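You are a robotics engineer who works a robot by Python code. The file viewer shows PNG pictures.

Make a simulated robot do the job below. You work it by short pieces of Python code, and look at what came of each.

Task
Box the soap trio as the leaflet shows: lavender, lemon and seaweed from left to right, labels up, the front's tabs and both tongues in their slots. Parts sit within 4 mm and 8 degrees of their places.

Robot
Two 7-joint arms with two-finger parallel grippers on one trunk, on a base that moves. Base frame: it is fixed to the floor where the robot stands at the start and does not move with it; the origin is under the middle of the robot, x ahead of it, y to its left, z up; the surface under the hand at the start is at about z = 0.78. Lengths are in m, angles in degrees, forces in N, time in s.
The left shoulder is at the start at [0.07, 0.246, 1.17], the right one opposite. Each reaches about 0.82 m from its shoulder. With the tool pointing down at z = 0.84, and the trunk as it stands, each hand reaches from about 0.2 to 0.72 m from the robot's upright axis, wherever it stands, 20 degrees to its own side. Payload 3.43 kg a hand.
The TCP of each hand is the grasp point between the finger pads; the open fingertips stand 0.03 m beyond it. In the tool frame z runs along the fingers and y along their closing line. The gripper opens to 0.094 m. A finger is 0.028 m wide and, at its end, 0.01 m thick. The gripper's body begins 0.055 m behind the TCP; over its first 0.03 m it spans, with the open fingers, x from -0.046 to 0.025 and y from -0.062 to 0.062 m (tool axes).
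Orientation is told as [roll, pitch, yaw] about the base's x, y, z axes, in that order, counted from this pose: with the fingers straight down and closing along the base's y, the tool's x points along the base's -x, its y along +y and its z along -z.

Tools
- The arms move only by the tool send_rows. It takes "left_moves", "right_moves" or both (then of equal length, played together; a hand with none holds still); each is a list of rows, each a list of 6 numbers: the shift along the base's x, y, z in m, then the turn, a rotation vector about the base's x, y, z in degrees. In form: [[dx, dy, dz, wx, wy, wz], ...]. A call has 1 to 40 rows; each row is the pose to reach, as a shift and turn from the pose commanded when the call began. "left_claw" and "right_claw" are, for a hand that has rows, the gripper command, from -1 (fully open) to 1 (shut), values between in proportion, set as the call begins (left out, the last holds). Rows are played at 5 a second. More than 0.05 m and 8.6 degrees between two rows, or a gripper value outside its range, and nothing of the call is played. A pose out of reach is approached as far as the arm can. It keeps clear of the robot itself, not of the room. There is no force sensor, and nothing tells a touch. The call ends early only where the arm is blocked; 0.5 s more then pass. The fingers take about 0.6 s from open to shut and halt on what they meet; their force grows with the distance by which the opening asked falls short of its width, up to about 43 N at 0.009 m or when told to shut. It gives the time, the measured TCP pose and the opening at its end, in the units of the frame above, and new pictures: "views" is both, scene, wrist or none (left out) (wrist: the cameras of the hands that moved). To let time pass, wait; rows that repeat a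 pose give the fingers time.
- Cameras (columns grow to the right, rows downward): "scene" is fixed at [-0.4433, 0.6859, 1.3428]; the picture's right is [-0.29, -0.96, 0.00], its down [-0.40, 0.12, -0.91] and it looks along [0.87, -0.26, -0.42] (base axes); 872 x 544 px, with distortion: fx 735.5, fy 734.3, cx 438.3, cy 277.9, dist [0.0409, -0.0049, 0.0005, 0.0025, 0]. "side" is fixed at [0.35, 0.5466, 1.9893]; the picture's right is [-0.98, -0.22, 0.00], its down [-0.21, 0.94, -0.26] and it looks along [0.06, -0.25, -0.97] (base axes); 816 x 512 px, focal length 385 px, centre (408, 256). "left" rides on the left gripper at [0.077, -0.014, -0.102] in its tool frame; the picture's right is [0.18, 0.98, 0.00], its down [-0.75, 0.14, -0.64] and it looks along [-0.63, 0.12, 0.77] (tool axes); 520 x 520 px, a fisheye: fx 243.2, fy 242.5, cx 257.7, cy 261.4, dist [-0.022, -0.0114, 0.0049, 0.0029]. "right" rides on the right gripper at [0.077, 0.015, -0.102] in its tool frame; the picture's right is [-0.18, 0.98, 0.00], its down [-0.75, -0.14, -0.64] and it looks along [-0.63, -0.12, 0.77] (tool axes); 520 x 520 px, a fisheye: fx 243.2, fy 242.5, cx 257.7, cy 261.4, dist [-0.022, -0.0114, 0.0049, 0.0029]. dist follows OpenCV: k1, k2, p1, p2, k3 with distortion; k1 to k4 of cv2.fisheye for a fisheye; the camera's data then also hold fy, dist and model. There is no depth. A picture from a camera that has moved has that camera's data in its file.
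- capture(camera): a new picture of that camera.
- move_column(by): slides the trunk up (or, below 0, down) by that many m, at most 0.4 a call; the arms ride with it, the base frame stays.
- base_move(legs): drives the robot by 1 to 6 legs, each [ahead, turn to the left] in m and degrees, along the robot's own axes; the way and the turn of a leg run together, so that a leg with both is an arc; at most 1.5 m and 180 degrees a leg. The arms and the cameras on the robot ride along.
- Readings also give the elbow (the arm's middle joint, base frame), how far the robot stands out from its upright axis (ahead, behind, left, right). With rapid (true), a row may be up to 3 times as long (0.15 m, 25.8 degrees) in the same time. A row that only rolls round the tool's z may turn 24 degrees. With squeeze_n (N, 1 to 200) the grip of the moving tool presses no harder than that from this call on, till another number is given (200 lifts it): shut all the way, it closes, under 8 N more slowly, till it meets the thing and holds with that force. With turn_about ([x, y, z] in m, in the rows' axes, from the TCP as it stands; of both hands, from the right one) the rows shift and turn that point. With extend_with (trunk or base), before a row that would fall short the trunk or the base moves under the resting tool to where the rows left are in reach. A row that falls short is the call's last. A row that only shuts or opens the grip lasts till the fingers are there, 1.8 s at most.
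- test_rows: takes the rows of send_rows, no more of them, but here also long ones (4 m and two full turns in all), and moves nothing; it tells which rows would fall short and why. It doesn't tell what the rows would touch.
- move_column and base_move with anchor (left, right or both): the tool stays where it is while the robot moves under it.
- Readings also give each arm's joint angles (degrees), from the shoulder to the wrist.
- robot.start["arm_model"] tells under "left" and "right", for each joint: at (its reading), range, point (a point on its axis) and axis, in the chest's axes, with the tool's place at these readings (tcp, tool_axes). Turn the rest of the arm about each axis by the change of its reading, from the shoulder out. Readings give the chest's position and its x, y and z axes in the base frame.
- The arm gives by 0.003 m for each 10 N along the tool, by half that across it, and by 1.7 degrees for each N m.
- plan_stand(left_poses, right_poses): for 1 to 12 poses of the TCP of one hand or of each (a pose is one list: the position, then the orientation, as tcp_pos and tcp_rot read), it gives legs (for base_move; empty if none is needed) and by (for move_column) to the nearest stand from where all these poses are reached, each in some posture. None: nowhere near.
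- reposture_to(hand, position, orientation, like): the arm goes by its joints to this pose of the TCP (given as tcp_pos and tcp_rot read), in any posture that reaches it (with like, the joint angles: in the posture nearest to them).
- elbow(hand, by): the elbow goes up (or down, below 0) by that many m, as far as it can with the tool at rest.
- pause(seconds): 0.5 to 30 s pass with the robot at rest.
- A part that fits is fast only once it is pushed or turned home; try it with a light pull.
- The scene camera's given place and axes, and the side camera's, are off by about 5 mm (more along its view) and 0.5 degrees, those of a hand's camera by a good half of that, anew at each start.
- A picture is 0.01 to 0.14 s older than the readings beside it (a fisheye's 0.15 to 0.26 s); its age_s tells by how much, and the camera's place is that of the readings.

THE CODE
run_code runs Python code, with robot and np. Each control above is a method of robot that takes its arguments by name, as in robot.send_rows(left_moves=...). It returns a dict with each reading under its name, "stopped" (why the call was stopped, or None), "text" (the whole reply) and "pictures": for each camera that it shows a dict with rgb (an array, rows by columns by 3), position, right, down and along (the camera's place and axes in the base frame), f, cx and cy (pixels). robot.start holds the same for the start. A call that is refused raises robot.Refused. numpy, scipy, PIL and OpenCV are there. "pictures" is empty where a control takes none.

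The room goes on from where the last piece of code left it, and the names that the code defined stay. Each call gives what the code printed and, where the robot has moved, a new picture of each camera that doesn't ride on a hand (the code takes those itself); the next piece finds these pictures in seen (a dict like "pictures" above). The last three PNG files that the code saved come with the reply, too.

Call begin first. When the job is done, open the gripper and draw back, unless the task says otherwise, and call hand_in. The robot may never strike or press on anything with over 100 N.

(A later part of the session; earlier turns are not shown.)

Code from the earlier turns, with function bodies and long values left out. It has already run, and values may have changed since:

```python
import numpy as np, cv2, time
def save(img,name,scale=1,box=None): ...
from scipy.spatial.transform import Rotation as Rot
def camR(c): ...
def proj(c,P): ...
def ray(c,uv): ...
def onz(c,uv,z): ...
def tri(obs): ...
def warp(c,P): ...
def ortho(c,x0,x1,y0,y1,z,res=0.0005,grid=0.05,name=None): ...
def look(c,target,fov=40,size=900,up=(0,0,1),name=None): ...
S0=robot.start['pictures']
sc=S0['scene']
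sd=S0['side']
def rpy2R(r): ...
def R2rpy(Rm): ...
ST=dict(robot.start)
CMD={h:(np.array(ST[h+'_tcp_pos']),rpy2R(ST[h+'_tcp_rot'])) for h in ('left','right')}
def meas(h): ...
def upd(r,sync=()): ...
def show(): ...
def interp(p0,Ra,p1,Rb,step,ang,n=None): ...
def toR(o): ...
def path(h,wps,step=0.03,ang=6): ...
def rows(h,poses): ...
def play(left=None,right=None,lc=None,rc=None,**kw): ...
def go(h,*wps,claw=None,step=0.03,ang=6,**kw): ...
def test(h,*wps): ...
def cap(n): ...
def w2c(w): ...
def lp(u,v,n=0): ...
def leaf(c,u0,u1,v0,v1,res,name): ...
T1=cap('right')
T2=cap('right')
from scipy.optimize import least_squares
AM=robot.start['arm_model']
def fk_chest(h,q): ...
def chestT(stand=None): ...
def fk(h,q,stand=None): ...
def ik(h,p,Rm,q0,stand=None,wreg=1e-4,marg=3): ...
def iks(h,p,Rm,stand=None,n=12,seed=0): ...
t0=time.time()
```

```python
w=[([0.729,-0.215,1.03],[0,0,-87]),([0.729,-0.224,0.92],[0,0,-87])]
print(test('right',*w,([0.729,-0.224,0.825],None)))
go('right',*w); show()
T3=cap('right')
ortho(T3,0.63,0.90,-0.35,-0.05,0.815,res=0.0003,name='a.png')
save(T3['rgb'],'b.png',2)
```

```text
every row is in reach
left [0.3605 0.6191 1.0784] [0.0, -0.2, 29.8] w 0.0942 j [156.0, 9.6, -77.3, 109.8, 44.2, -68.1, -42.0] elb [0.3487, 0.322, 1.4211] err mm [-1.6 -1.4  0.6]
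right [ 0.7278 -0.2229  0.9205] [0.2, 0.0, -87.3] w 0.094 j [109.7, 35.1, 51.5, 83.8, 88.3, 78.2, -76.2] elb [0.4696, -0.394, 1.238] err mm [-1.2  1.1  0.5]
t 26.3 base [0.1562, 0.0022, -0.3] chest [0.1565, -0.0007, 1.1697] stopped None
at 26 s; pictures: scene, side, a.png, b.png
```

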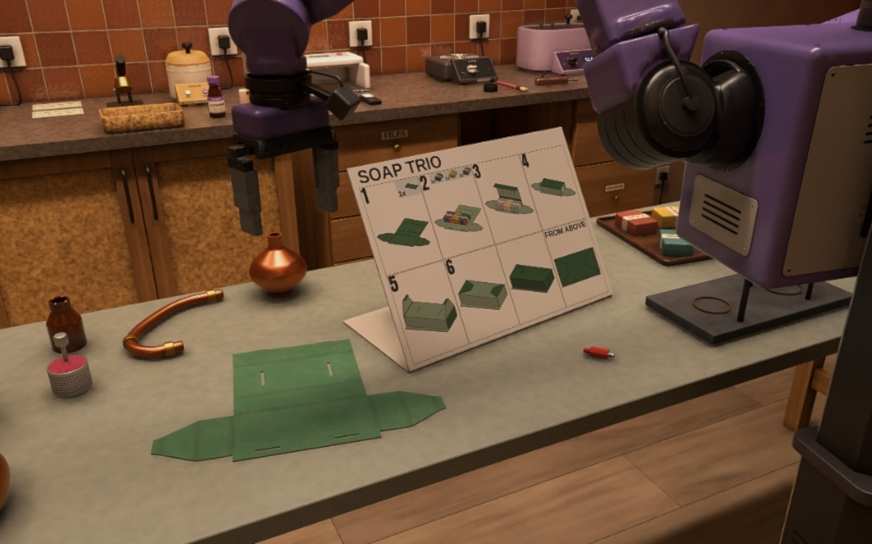

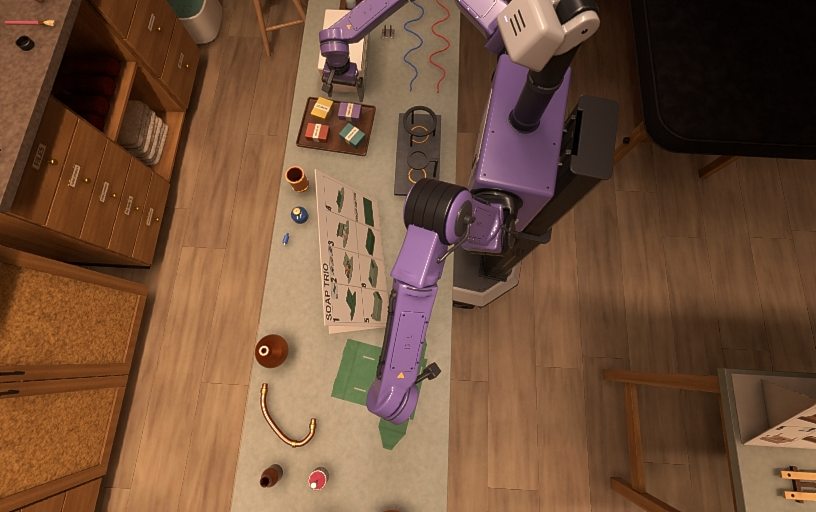

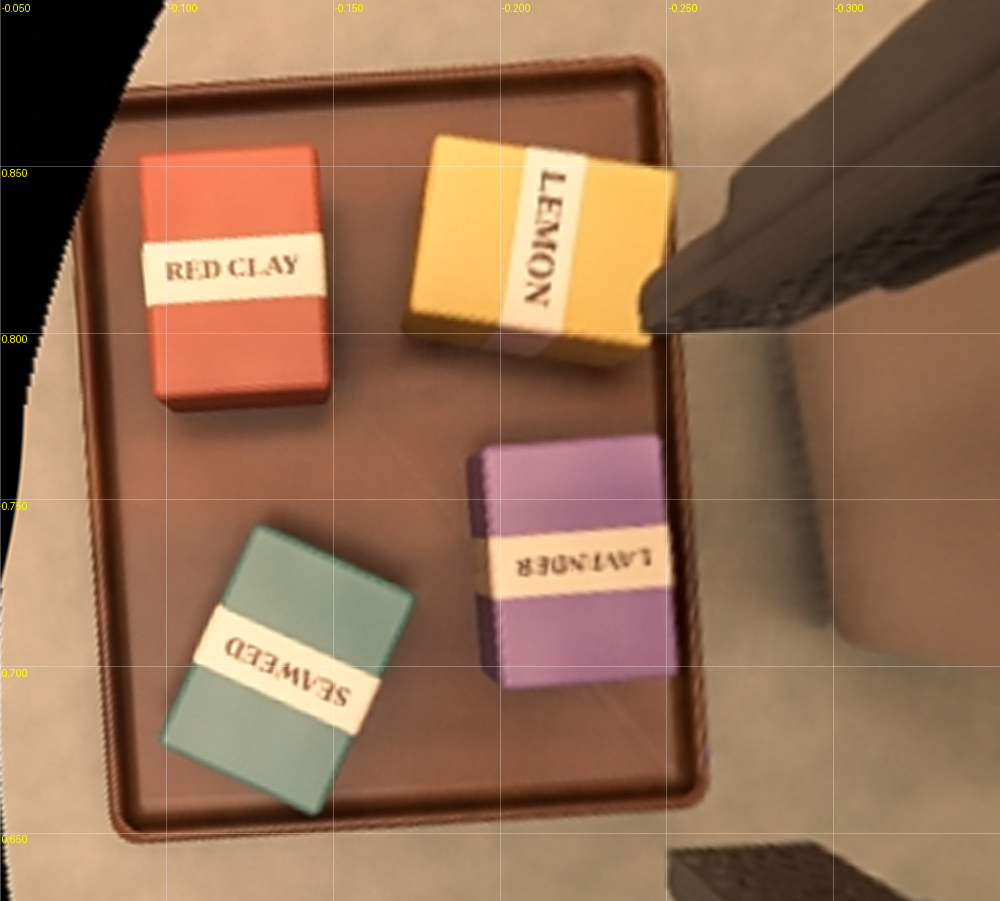

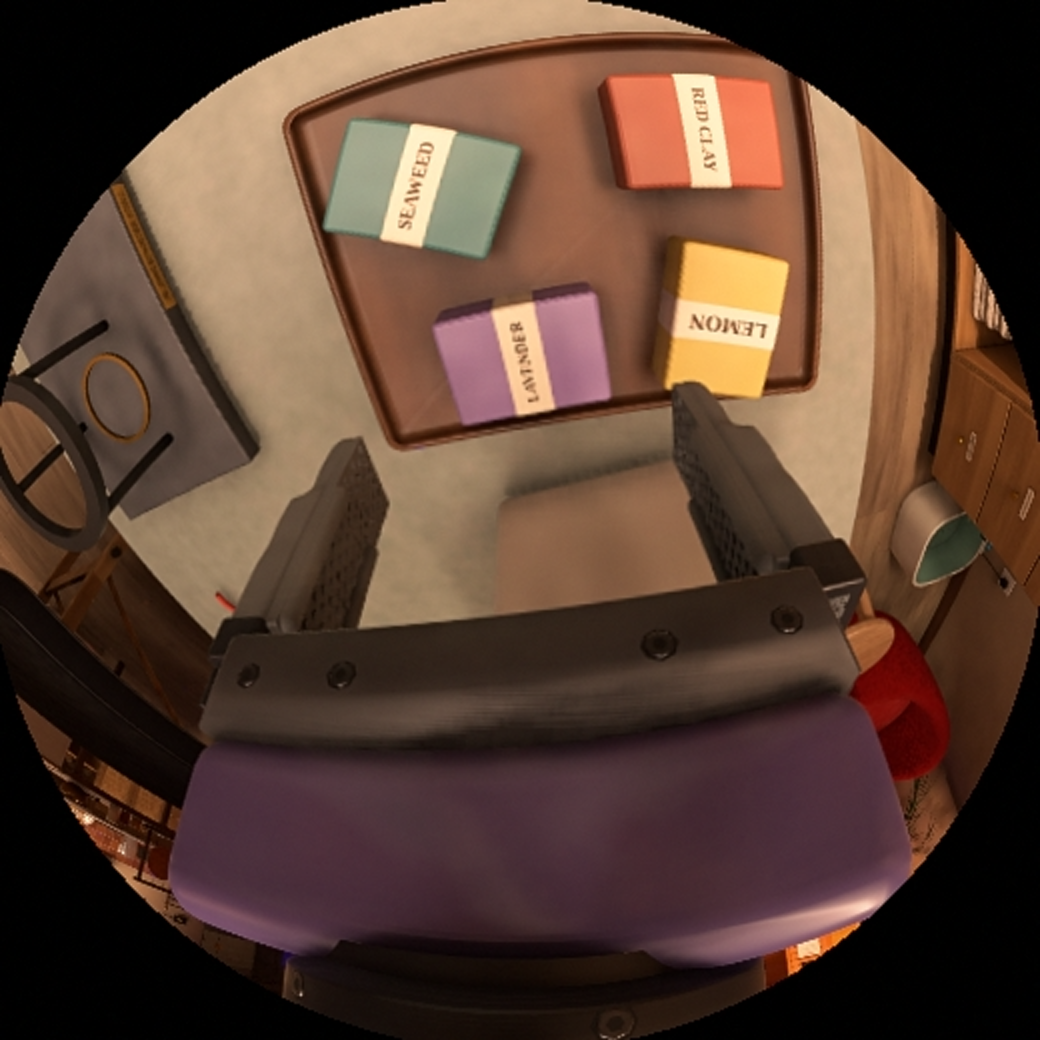

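```python
def grip(h,w,n=4,**kw):
    c=w if kw.pop('raw',False) else w2c(w)
    return play(**{h:[CMD[h]]*n,h[0]+'c':float(np.clip(c,-1,1))},**kw)
go('right',([0.7305,-0.224,0.87],[0,0,-86]))
go('right',([0.7305,-0.224,0.827],None),step=0.012)
show()
grip('right',0,n=6,squeeze_n=20); print(ST['right_width'])
G1=cap('right'); gz=meas('right')
go('right',([0.7305,-0.224,0.86],None),step=0.01)
go('right',([0.72,-0.20,1.0],None)); show()
G2=cap('right')
save(np.hstack([G1['rgb'],G2['rgb']]),'a.png',1.5)
```

```text
left [0.3606 0.6193 1.0783] [0.0, -0.2, 29.8] w 0.0942 j [156.0, 9.6, -77.3, 109.8, 44.2, -68.1, -42.0] elb [0.3487, 0.322, 1.4211] err mm [-1.5 -1.2  0.5]
right [ 0.7287 -0.2222  0.8289] [0.1, 0.0, -86.3] w 0.094 j [97.8, 31.8, 51.4, 77.4, 87.2, 68.5, -73.9] elb [0.4847, -0.3805, 1.1868] err mm [-1.8  1.8  1.9]
t 28.4 base [0.1562, 0.0022, -0.3] chest [0.1566, -0.0005, 1.1696] stopped None
0.0746
left [0.3605 0.6194 1.0782] [0.0, -0.2, 29.8] w 0.0942 j [155.9, 9.6, -77.3, 109.8, 44.2, -68.1, -42.0] elb [0.3487, 0.322, 1.4211] err mm [-1.6 -1.1  0.4]
right [ 0.7196 -0.199   0.9993] [0.0, 0.0, -86.3] w 0.0746 j [118.1, 34.2, 53.7, 86.6, 89.6, 87.2, -78.1] elb [0.458, -0.3923, 1.2719] err mm [-0.4  1.  -0.7]
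t 33.5 base [0.1562, 0.0022, -0.3] chest [0.1565, -0.0004, 1.1696] stopped None
at 33 s; pictures: scene, side, a.png
```

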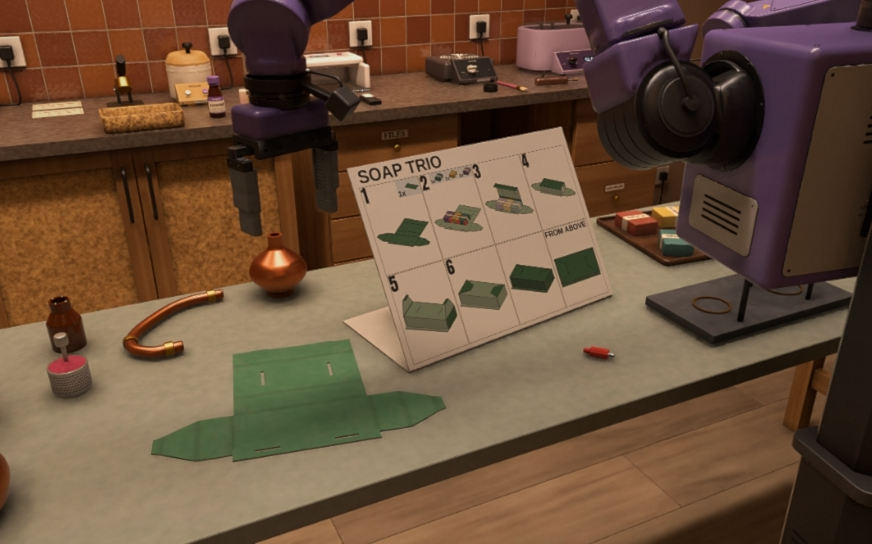

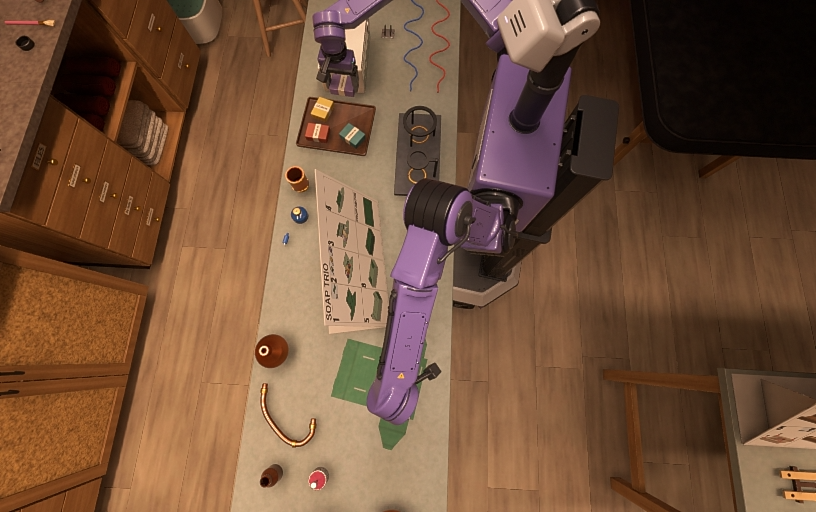

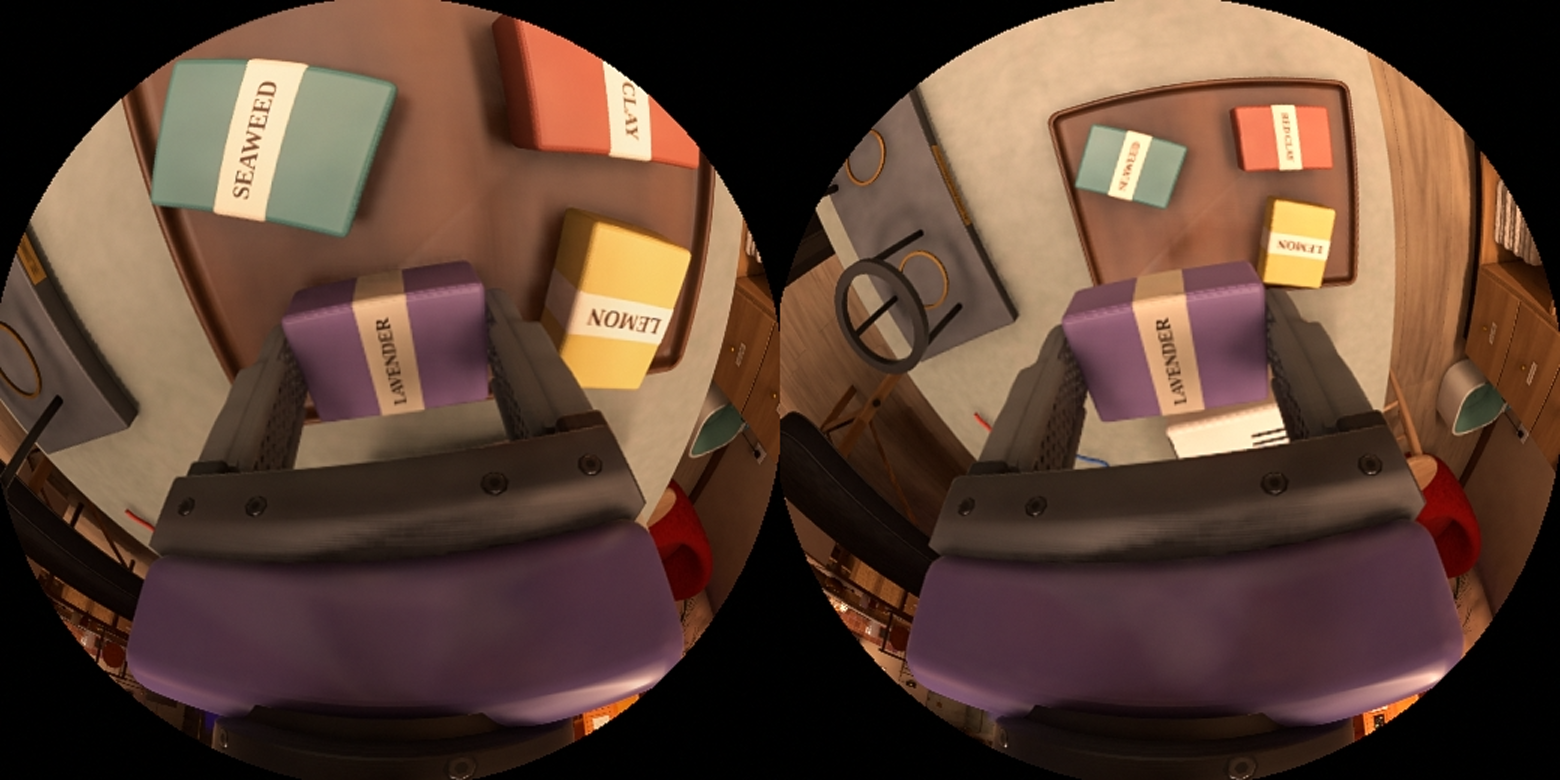

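```python
print(tri([(S0['right'],(307,252)),(sd,(419,159))]))
print(tri([(G2,(100/1.5,315/1.5)),(sd,(419,121))]))
wC=[([0.58,-0.13,1.07],[0,0,-45]),([0.47,0.10,1.05],[0,0,0]),([0.458,0.122,0.87],[0,0,0])]
print(test('right',*wC,([0.458,0.122,0.82],None)))
wL=[([0.38,0.40,1.08],[0,0,10]),([0.458,0.122,1.0],[0,0,0]),([0.458,0.122,0.825],[0,0,0])]
print(iks('left',[0.458,0.122,0.825],[0,0,0]))
print(iks('left',[0.345,0.68,0.825],[0,0,88]))
print(iks('left',[0.345,0.57,0.825],[0,0,88]))
print(iks('right',[0.458,0.122,0.825],[0,0,0]))
```

```text
(array([ 0.44471658, -0.0392658 ,  0.91498869]), [array([-2.4,  3.5]), array([0.7, 1.4])])
(array([ 0.48018978, -0.18945622,  0.88697358]), [array([-0.3,  2.8]), array([-0.4,  1. ])])
every row is in reach
[(11, [127, 4, 26, 133, 77, 27, -77], [0.47, 0.25, 1.32]), (11, [105, 34, 44, 133, -90, -64, 117], [0.48, 0.39, 1.22]), (11, [102, 37, 47, 133, 53, 68, -100], [0.47, 0.4, 1.2]), (11, [82, 47, 65, 133, -91, -86, 117], [0.44, 0.44, 1.13]), (11, [43, 50, 103, 133, 15, 113, -137], [0.37, 0.45, 1.02]), (3, [138, -20, 20, 133, 48, -1, -19], [0.43, 0.14, 1.35])]
[(35, [40, 16, -88, 92, -88, 129, 118], [0.4, 0.35, 0.96]), (30, [17, 117, 100, 92, -37, -43, 56], [0.2, 0.52, 1.27]), (27, [-36, 37, -120, 92, -88, -122, 88], [0.11, 0.44, 0.99]), (24, [-18, 123, 116, 92, 1, -33, 27], [0.28, 0.5, 1.29]), (23, [97, 124, 63, 92, -72, -81, 81], [0.09, 0.5, 1.14]), (3, [32, 16, -93, 92, -161, -137, 42], [0.37, 0.35, 0.94]), (3, [32, 16, -93, 92, -161, -137, 42], [0.37, 0.35, 0.94]), (3, [-24, 31, -117, 92, -13, 133, 169], [0.15, 0.42, 0.95])]
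[(24, [-38, 21, -123, 117, -88, -132, 103], [0.08, 0.37, 0.95]), (18, [33, -5, -92, 117, -90, 142, 113], [0.39, 0.25, 0.93]), (14, [-17, 133, 118, 117, -11, -16, 34], [0.29, 0.48, 1.33]), (12, [98, 135, 60, 117, -82, -85, 99], [0.05, 0.47, 1.13]), (10, [-30, 137, 121, 117, 31, -17, -1], [0.34, 0.46, 1.33]), (3, [33, -5, -92, 117, -161, -141, 42], [0.39, 0.25, 0.93]), (3, [-27, 15, -121, 117, -24, 144, 169], [0.12, 0.34, 0.92])]
[(17, [85, -6, 69, 96, -74, -83, 128], [0.51, -0.19, 1.13]), (17, [83, -6, 70, 96, 55, 86, -101], [0.51, -0.19, 1.12]), (15, [90, -8, 65, 96, -71, -77, 127], [0.51, -0.18, 1.16]), (15, [88, -8, 66, 96, 63, 79, -98], [0.51, -0.18, 1.15]), (7, [25, -8, 113, 96, -37, 146, -165], [0.36, -0.18, 0.92]), (6, [105, -17, 55, 96, 87, 59, -92], [0.49, -0.14, 1.22])]
at 33 s; pictures: scene, side
```

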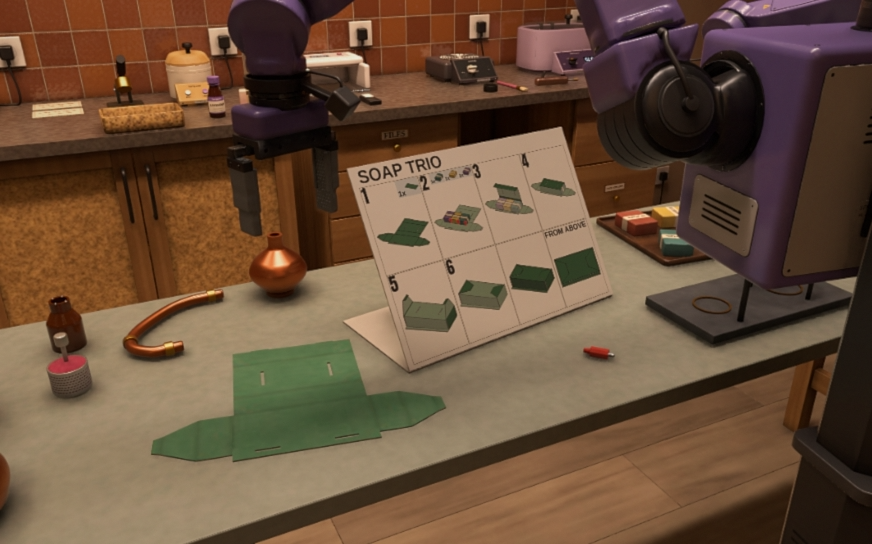

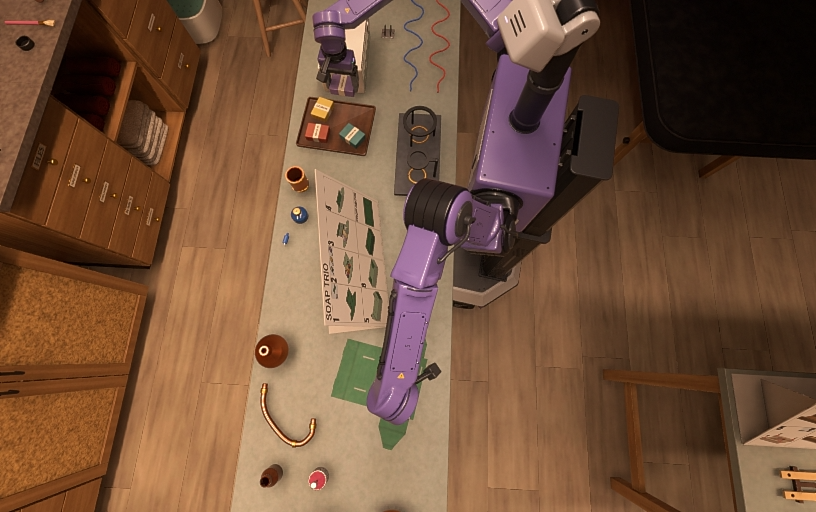

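```python
go('right',*wC); show()
go('right',([0.458,0.122,0.835],None),step=0.01); show()
for z in (0.831,0.829,0.827,0.825,0.8235):
    go('right',([0.458,0.122,z],None)); print(z,ST['right_tcp_pos'],ST['right_tcp_rot'],ST['right_width'])
c=cap('right'); save(np.hstack([G2['rgb'],c['rgb']]),'a.png',1.5)
```

```text
left [0.3606 0.6196 1.0781] [0.0, -0.2, 29.8] w 0.0942 j [155.9, 9.6, -77.3, 109.9, 44.2, -68.0, -42.1] elb [0.3487, 0.322, 1.4211] err mm [-1.5 -0.9  0.3]
right [0.4554 0.1224 0.8694] [0.2, -0.2, -0.1] w 0.0746 j [106.4, -11.9, 62.2, 100.4, 83.9, 67.1, -93.9] elb [0.4974, -0.1646, 1.2351] err mm [-2.6  0.4 -0.6]
t 38.5 base [0.1562, 0.0022, -0.3] chest [0.1577, -0.0005, 1.17] stopped None
left [0.3605 0.6196 1.0781] [0.0, -0.2, 29.8] w 0.0942 j [155.9, 9.7, -77.3, 109.9, 44.2, -68.0, -42.1] elb [0.3487, 0.322, 1.4211] err mm [-1.6 -0.9  0.3]
right [0.4576 0.1226 0.8344] [0.2, -0.2, -0.1] w 0.0746 j [102.3, -13.9, 58.8, 97.5, 81.7, 64.3, -92.5] elb [0.4993, -0.155, 1.2164] err mm [-0.4  0.6 -0.6]
t 39.7 base [0.1562, 0.0022, -0.3] chest [0.1576, -0.0006, 1.17] stopped None
0.831 [0.4553, 0.124, 0.8332] [0.2, -0.2, -0.1] 0.0746
0.829 [0.4581, 0.1224, 0.8294] [0.2, -0.2, -0.1] 0.0746
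0.827 [0.4561, 0.1235, 0.8284] [0.2, -0.2, -0.1] 0.0746
0.825 [0.4567, 0.124, 0.8266] [0.2, -0.2, -0.1] 0.0746
0.8235 [0.456, 0.1234, 0.8252] [0.2, -0.2, -0.1] 0.0746
at 43 s; pictures: scene, side, a.png
```

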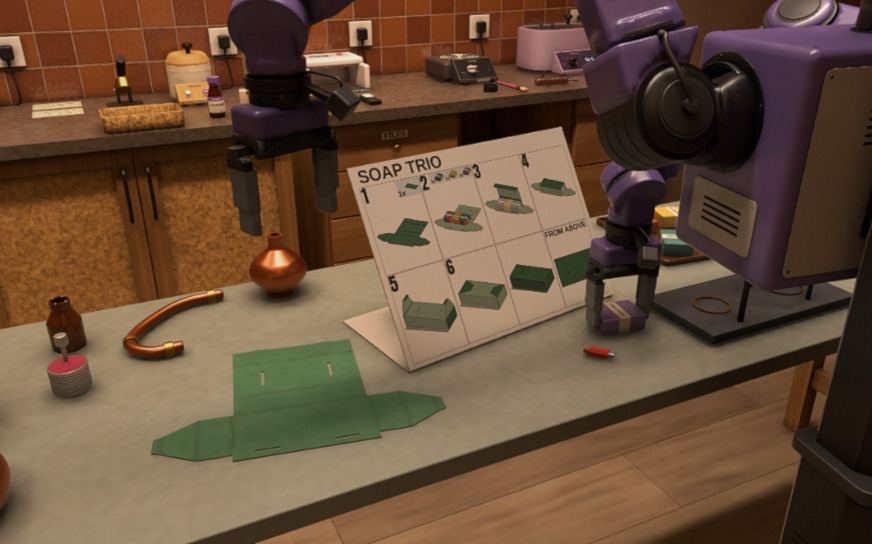

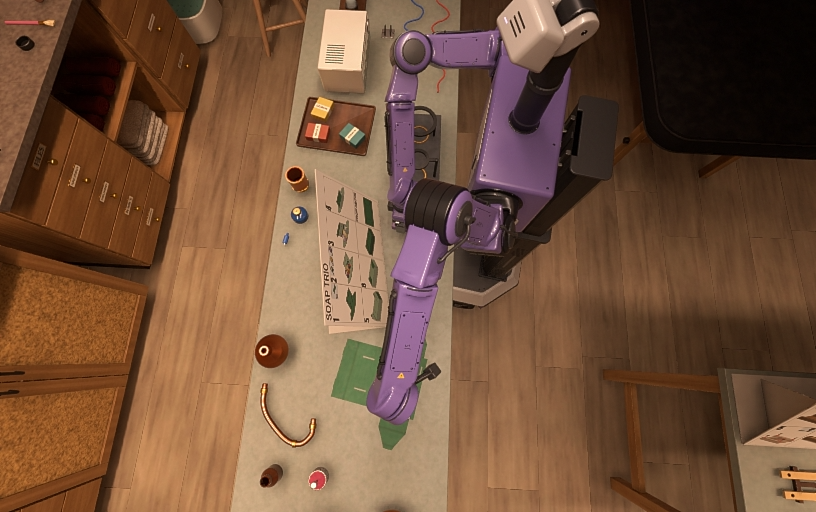

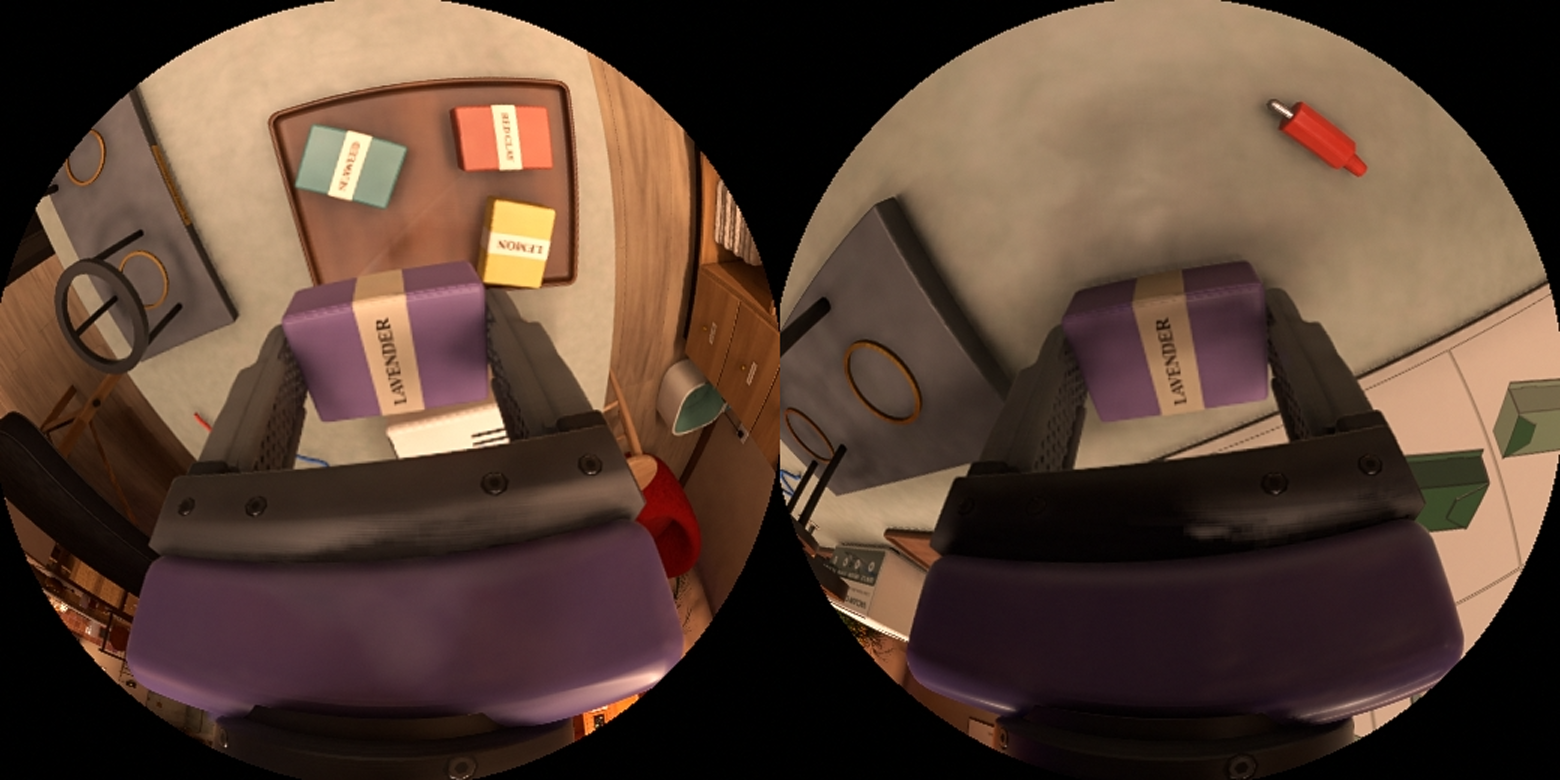

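```python
go('right',([0.458,0.122,0.822],None)); print(ST['right_tcp_pos'],ST['right_tcp_rot'])
c0=cap('right')
grip('right',0.094); print(ST['right_tcp_pos'],ST['right_tcp_rot'])
c1=cap('right')
go('right',([0.458,0.122,0.88],None),step=0.015)
c2=cap('right')
go('right',([0.47,0.10,1.05],[0,0,0]),([0.58,-0.13,1.07],[0,0,-45]),([0.68,-0.20,1.05],[0,0,-80]))
show()
save(np.hstack([c0['rgb'],c1['rgb']])[100:350],'a.png',1.5)
wL=[([0.42,0.42,1.08],[0,0,10]),([0.458,0.20,1.03],[0,0,0]),([0.458,0.122,0.92],[0,0,0]),([0.458,0.122,0.825],[0,0,0])]
print(test('left',*wL))
ortho(c2,0.38,0.54,0.03,0.22,0.808,res=0.00025,grid=0.02,name='b.png')
```

```text
[0.4562, 0.1238, 0.8237] [0.2, -0.2, -0.1]
[0.4564, 0.123, 0.8233] [0.2, -0.2, -0.1]
left [0.3603 0.6193 1.0783] [0.0, -0.2, 29.8] w 0.0942 j [155.9, 9.7, -77.3, 109.9, 44.2, -68.0, -42.1] elb [0.348, 0.3207, 1.4229] err mm [-1.8 -1.2  0.5]
right [ 0.679  -0.1982  1.0506] [0.2, 0.0, -79.9] w 0.0935 j [127.5, 39.5, 53.3, 96.9, 89.7, 92.0, -82.5] elb [0.4272, -0.4135, 1.3021] err mm [-1.   1.8  0.6]
t 50.2 base [0.1562, 0.0022, -0.3] chest [0.1584, 0.0003, 1.1699] stopped None
left hand would fall short: row 3, 4, 5, 6, 7, 8, 9 (row 3: the arm would meet the robot's body; short by 0.011 m and 1.0 degrees; another posture of the arm reaches the last pose; with extend_with the robot looks for a place from which the rows are in reach)
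at 50 s; pictures: scene, side, a.png, b.png
```

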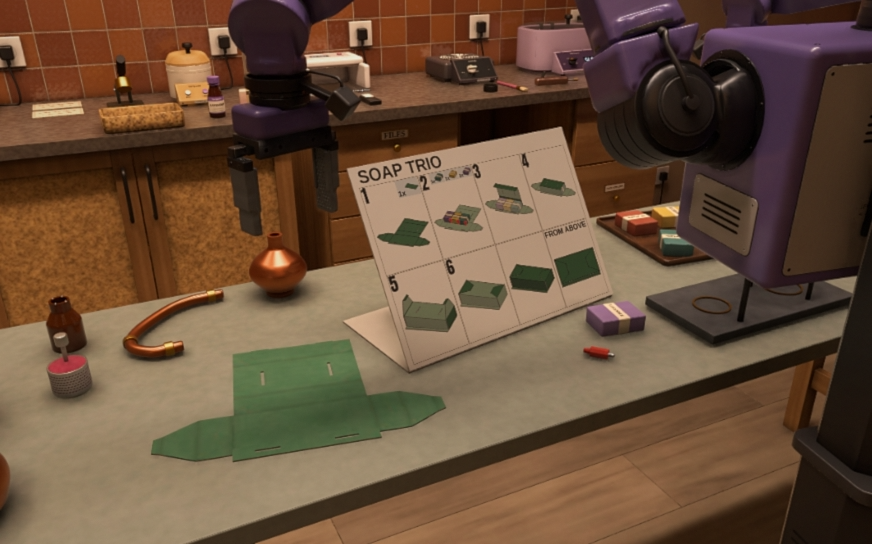

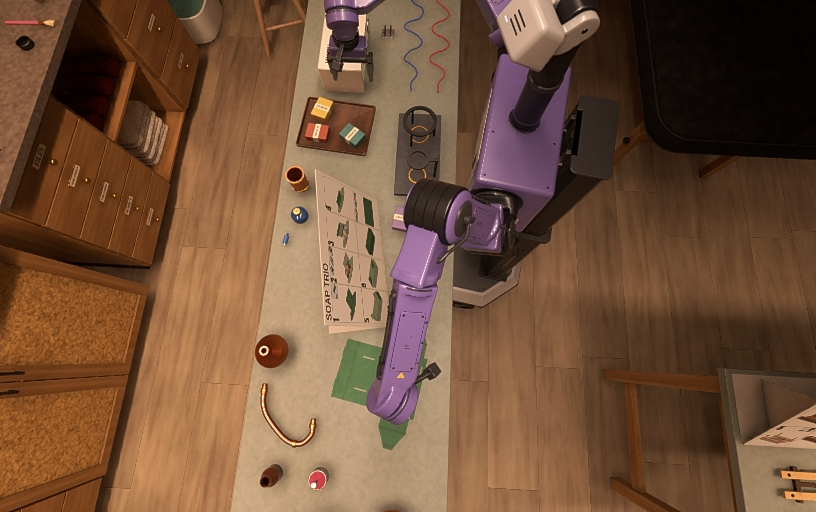

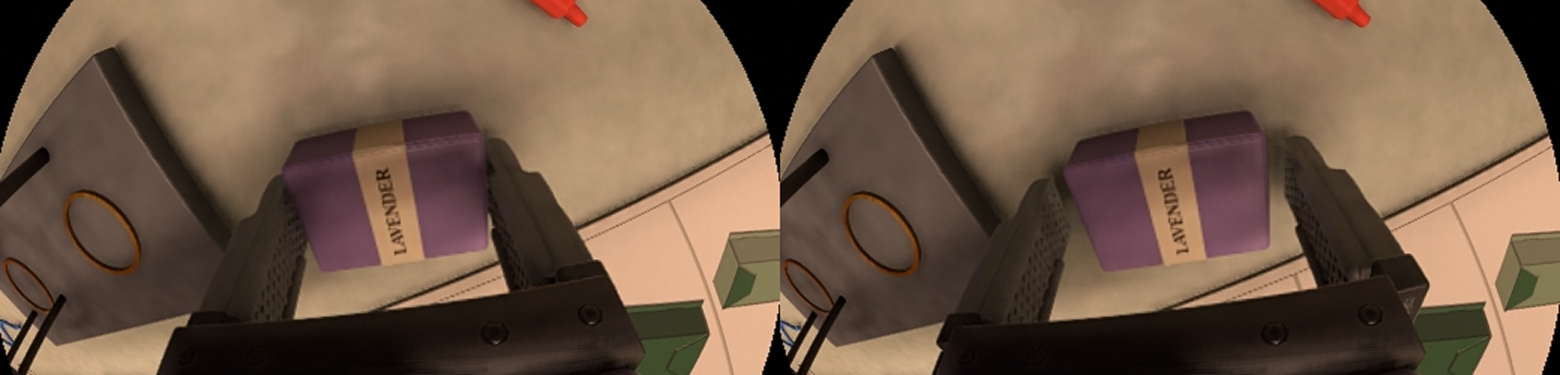

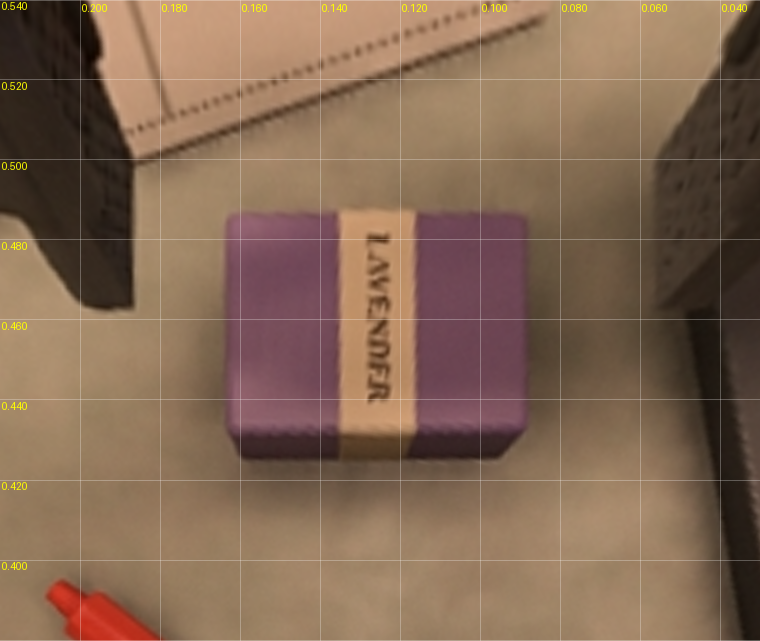

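```python
for wL in ([([0.36,0.58,0.92],[0,0,20]),([0.40,0.35,0.90],[0,0,0]),([0.458,0.122,0.90],[0,0,0]),([0.458,0.122,0.825],[0,0,0])],
           [([0.45,0.60,1.10],[0,-20,20]),([0.56,0.35,1.08],[0,-20,0]),([0.52,0.122,1.02],[0,-10,0]),([0.458,0.122,0.90],[0,0,0]),([0.458,0.122,0.825],[0,0,0])]):
    print(test('left',*wL))
wD=[([0.58,-0.13,1.07],[0,0,-45]),([0.48,0.10,1.05],[0,0,0]),([0.445,0.27,0.92],[0,0,20]),([0.445,0.27,0.825],[0,0,20])]
print(test('right',*wD))
print(iks('right',[0.445,0.27,0.825],[0,0,20]))
```

```text
left hand would fall short: row 4, 5, 6, 7, 8, 9 (row 4: joint 4 at its end (1 is at the shoulder); short by 0.005 m and 0.0 degrees; another posture of the arm reaches the last pose; with extend_with the robot looks for a place from which the rows are in reach)
left hand would fall short: row 5, 6, 7, 8, 9, 10, 11 (row 5: the arm would meet the robot's body; short by 0.054 m and 4.0 degrees; another posture of the arm reaches the last pose; with extend_with the robot looks for a place from which the rows are in reach)
right hand would fall short: row 8, 9 (row 8: joint 2 at its end (1 is at the shoulder); short by 0.049 m and 5.0 degrees; no clear posture reaches the last pose from here; it does with the tool turned by [28.0, 10.0, 0.0] degrees about the base axes; with extend_with the robot looks for a place from which the rows are in reach)
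[]
at 50 s; pictures: scene, side
```

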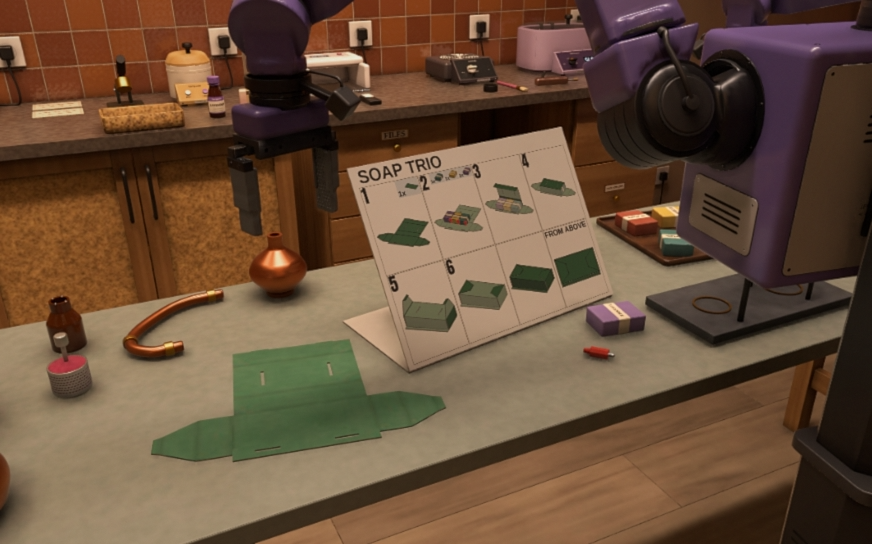

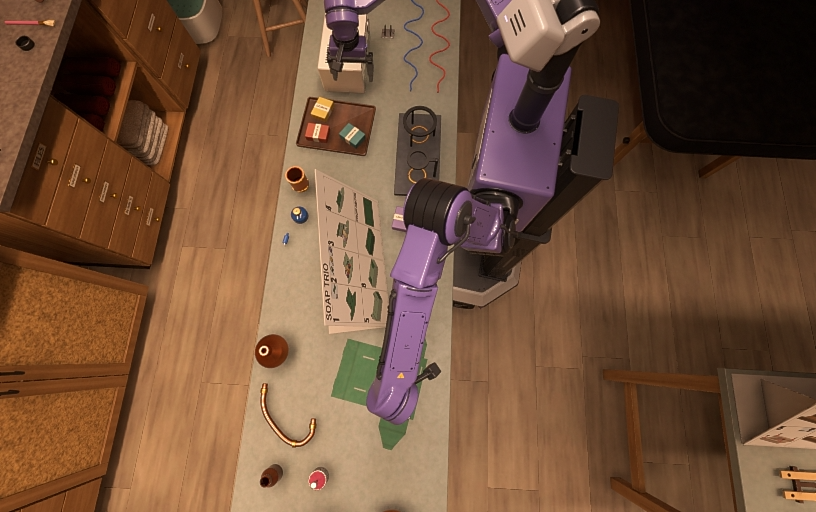

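```python
r=upd(robot.move_column(by=-0.05),('left','right')); show()
w=[([0.76,-0.20,0.99],[0,0,-30]),([0.827,-0.2135,0.90],[0,0,-8.3])]
print(test('right',*w,([0.827,-0.2135,0.825],None)))
```

```text
left [0.3598 0.6209 1.0287] [0.0, -0.2, 29.8] w 0.0942 j [155.9, 9.8, -77.2, 109.8, 44.2, -67.9, -42.1] elb [0.3502, 0.3235, 1.3722] err mm [0. 0. 0.]
right [ 0.6793 -0.1988  1.0016] [0.2, 0.0, -79.9] w 0.0935 j [127.7, 39.2, 53.0, 96.8, 90.1, 91.8, -82.6] elb [0.4246, -0.4105, 1.2516] err mm [0. 0. 0.]
t 51.4 base [0.1562, 0.0022, -0.3] chest [0.1563, -0.0012, 1.12] stopped None
right hand would fall short: row 5, 6 (row 5: joint 7 at its end (1 is at the shoulder); short by 0.014 m and 3.0 degrees; another posture of the arm reaches the last pose; with extend_with the robot looks for a place from which the rows are in reach)
at 51 s; pictures: scene, side
```

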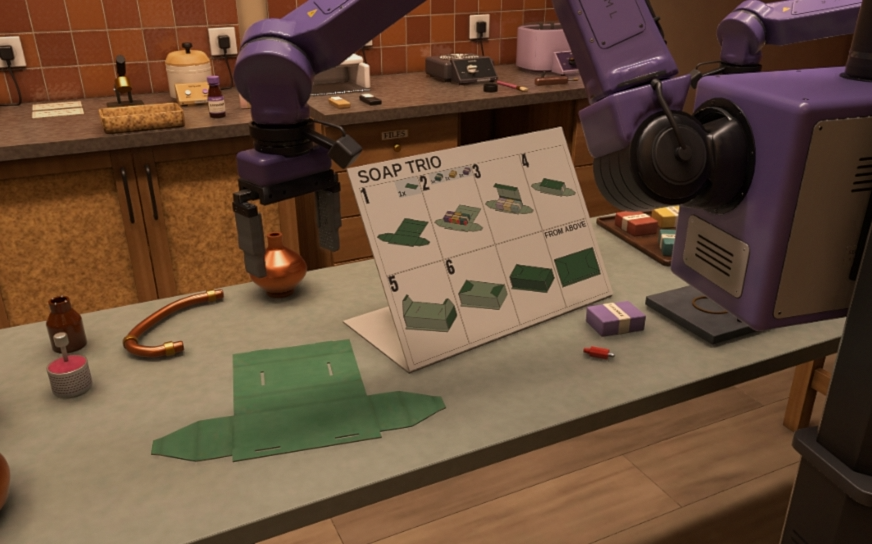

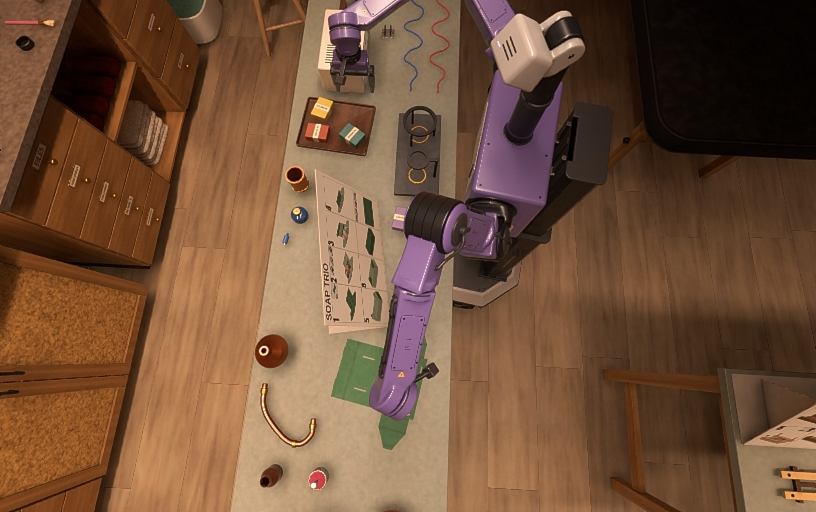

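```python
w=[([0.76,-0.20,0.98],[0,0,-90]),([0.827,-0.2135,0.89],[0,0,-98.3])]
t=test('right',*w,([0.827,-0.2135,0.825],None)); print(t)
if 'every' in t:
    go('right',*w); show()
    c=cap('right'); ortho(c,0.76,0.90,-0.30,-0.13,0.811,res=0.00025,grid=0.02,name='a.png')
```

```text
every row is in reach
left [0.3608 0.6202 1.0282] [0.0, -0.2, 29.8] w 0.0942 j [155.9, 9.8, -77.2, 109.8, 44.2, -67.8, -42.2] elb [0.3502, 0.3235, 1.3722] err mm [ 1.  -0.7 -0.5]
right [ 0.8273 -0.214   0.8879] [0.0, 0.1, -98.5] w 0.0935 j [99.3, 15.5, 54.1, 42.9, 95.0, 89.6, -87.8] elb [0.5109, -0.3007, 1.1503] err mm [ 0.3 -0.5 -2.1]
t 53.3 base [0.1562, 0.0022, -0.3] chest [0.1565, -0.0011, 1.12] stopped None
at 53 s; pictures: scene, side, a.png
```

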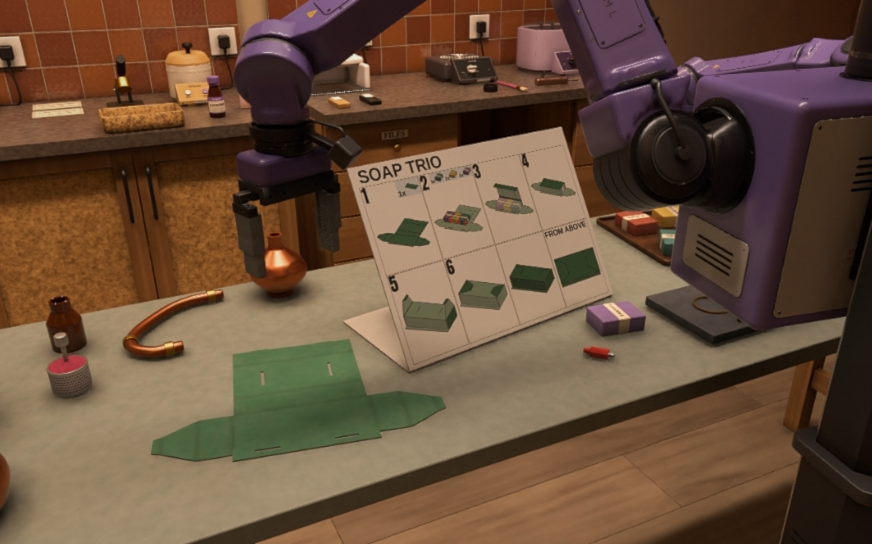

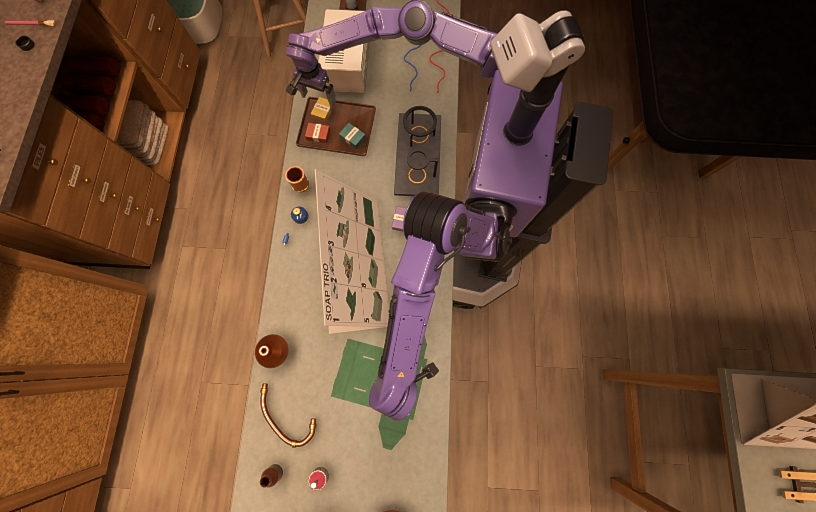

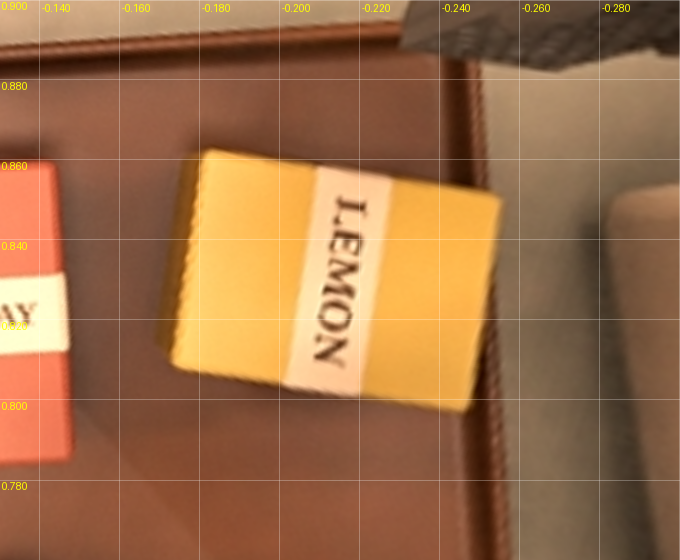

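```python
go('right',([0.8275,-0.2135,0.86],None),claw=w2c(0.078),squeeze_n=20)
go('right',([0.8275,-0.2135,0.827],None),step=0.012)
grip('right',0,n=6,squeeze_n=20); print(ST['right_width'],ST['right_tcp_pos'])
go('right',([0.8275,-0.2135,0.86],None),step=0.01)
go('right',([0.80,-0.20,0.97],None),([0.70,-0.17,1.02],[0,0,-90]))
c=cap('right'); save(c['rgb'],'a.png',1.3)
r=upd(robot.move_column(by=0.05),('left','right'))
r=upd(robot.base_move(legs=[[-0.16,0]]),('left','right')); show()
wL=[([0.36,0.42,1.06],[0,0,10]),([0.458,0.20,1.03],[0,0,0]),([0.458,0.122,0.90],[0,0,0]),([0.458,0.122,0.825],[0,0,0])]
print(test('left',*wL))
```

```text
0.0545 [0.8266, -0.2131, 0.8263]
left [0.2029 0.6199 1.0787] [-0.1, -0.2, 29.7] w 0.0942 j [155.9, 9.5, -77.3, 109.7, 44.3, -68.3, -41.9] elb [0.1923, 0.3212, 1.4233] err mm [0. 0. 0.]
right [ 0.5387 -0.1698  1.0703] [0.0, 0.1, -90.3] w 0.0545 j [126.9, 32.2, 54.7, 89.0, 93.2, 94.4, -74.6] elb [0.2827, -0.3803, 1.3078] err mm [0. 0. 0.]
t 64.2 base [0.003, -0.0032, -0.2] chest [-0.0017, 0.0014, 1.1691] stopped None
every row is in reach
at 64 s; pictures: scene, side, a.png
```

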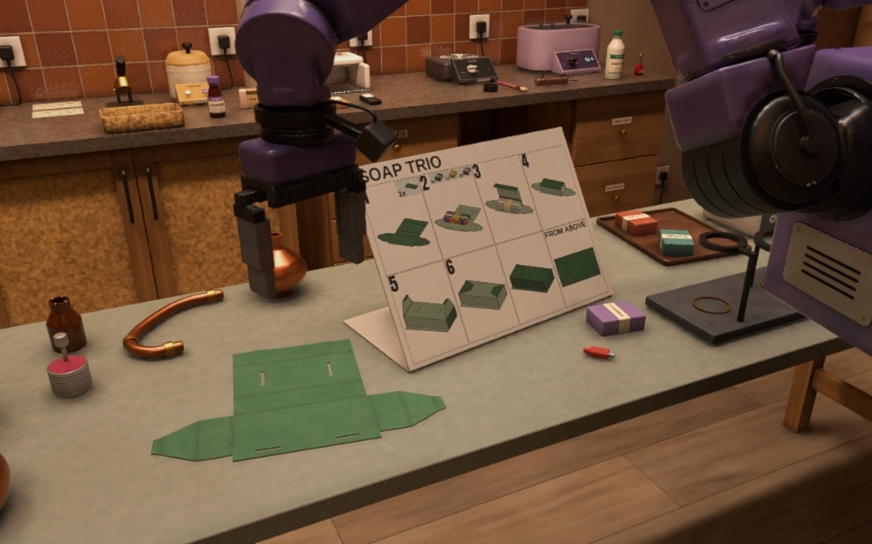

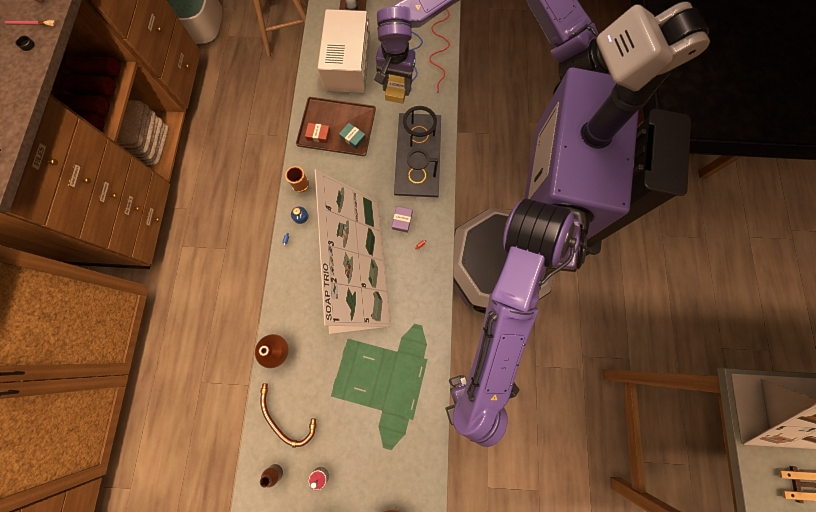

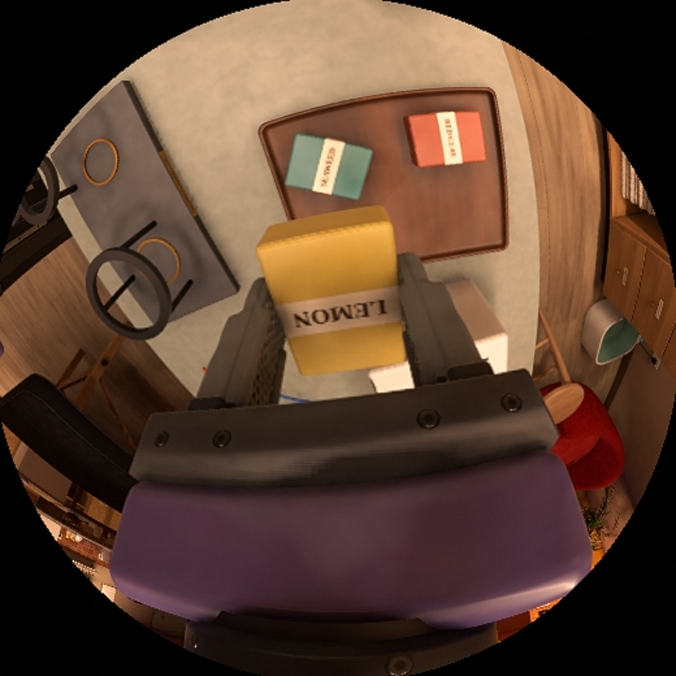

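```python
VB=[]
def snap(h):
    c=cap(h); c['tcp']=meas(h); c['hand']=h; c['w']=ST[h+'_width']; return c
for w in [([0.30,0.64,0.98],[0,0,60]),([0.36,0.66,0.92],[0,0,88.5]),([0.38,0.70,0.88],[0,0,88.5]),([0.42,0.66,0.90],[0,0,30]),([0.40,0.62,0.87],[0,0,0]),([0.38,0.60,0.90],[0,0,-45]),([0.36,0.57,0.90],[0,0,-80])]:
    t=test('left',w); print(w,t)
    if 'every' in t:
        go('left',w); VB.append(snap('left')); print(ST['left_joint angles'],np.round((meas('left')[0]-CMD['left'][0])*1000,1))
ims=[ortho(c,0.27,0.58,0.41,0.84,0.782,res=0.0009) for c in VB]
while len(ims)%3: ims.append(ims[0]*0)
save(np.vstack([np.hstack(ims[i:i+3]) for i in range(0,len(ims),3)]),'a.png')
```

```text
([0.3, 0.64, 0.98], [0, 0, 60]) every row is in reach
[136.8, 18.3, -63.2, 97.9, 56.4, -62.0, -9.7] [ 1.4 -0.7  0.1]
([0.36, 0.66, 0.92], [0, 0, 88.5]) every row is in reach
[122.5, 24.3, -55.2, 82.2, 61.9, -63.3, 24.8] [ 1.   0.7 -0.1]
([0.38, 0.7, 0.88], [0, 0, 88.5]) every row is in reach
[112.2, 33.5, -49.4, 65.4, 61.2, -65.6, 30.1] [ 1.2 -1.3 -1.5]
([0.42, 0.66, 0.9], [0, 0, 30]) every row is in reach
[118.5, 28.6, -45.3, 69.6, 52.0, -63.3, -20.6] [ 0.9  0.3 -0.6]
([0.4, 0.62, 0.87], [0, 0, 0]) every row is in reach
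[122.9, 27.0, -41.5, 82.5, 45.9, -50.8, -55.2] [1.2 1.1 0.7]
([0.38, 0.6, 0.9], [0, 0, -45]) every row is in reach
[135.0, 27.3, -41.6, 91.9, 33.0, -46.8, -95.7] [ 1.1  1.2 -1.3]
([0.36, 0.57, 0.9], [0, 0, -80]) every row is in reach
[144.1, 29.2, -39.8, 101.6, 17.7, -38.9, -124.0] [ 2.   0.1 -0.5]
at 77 s; pictures: scene, side, a.png
```

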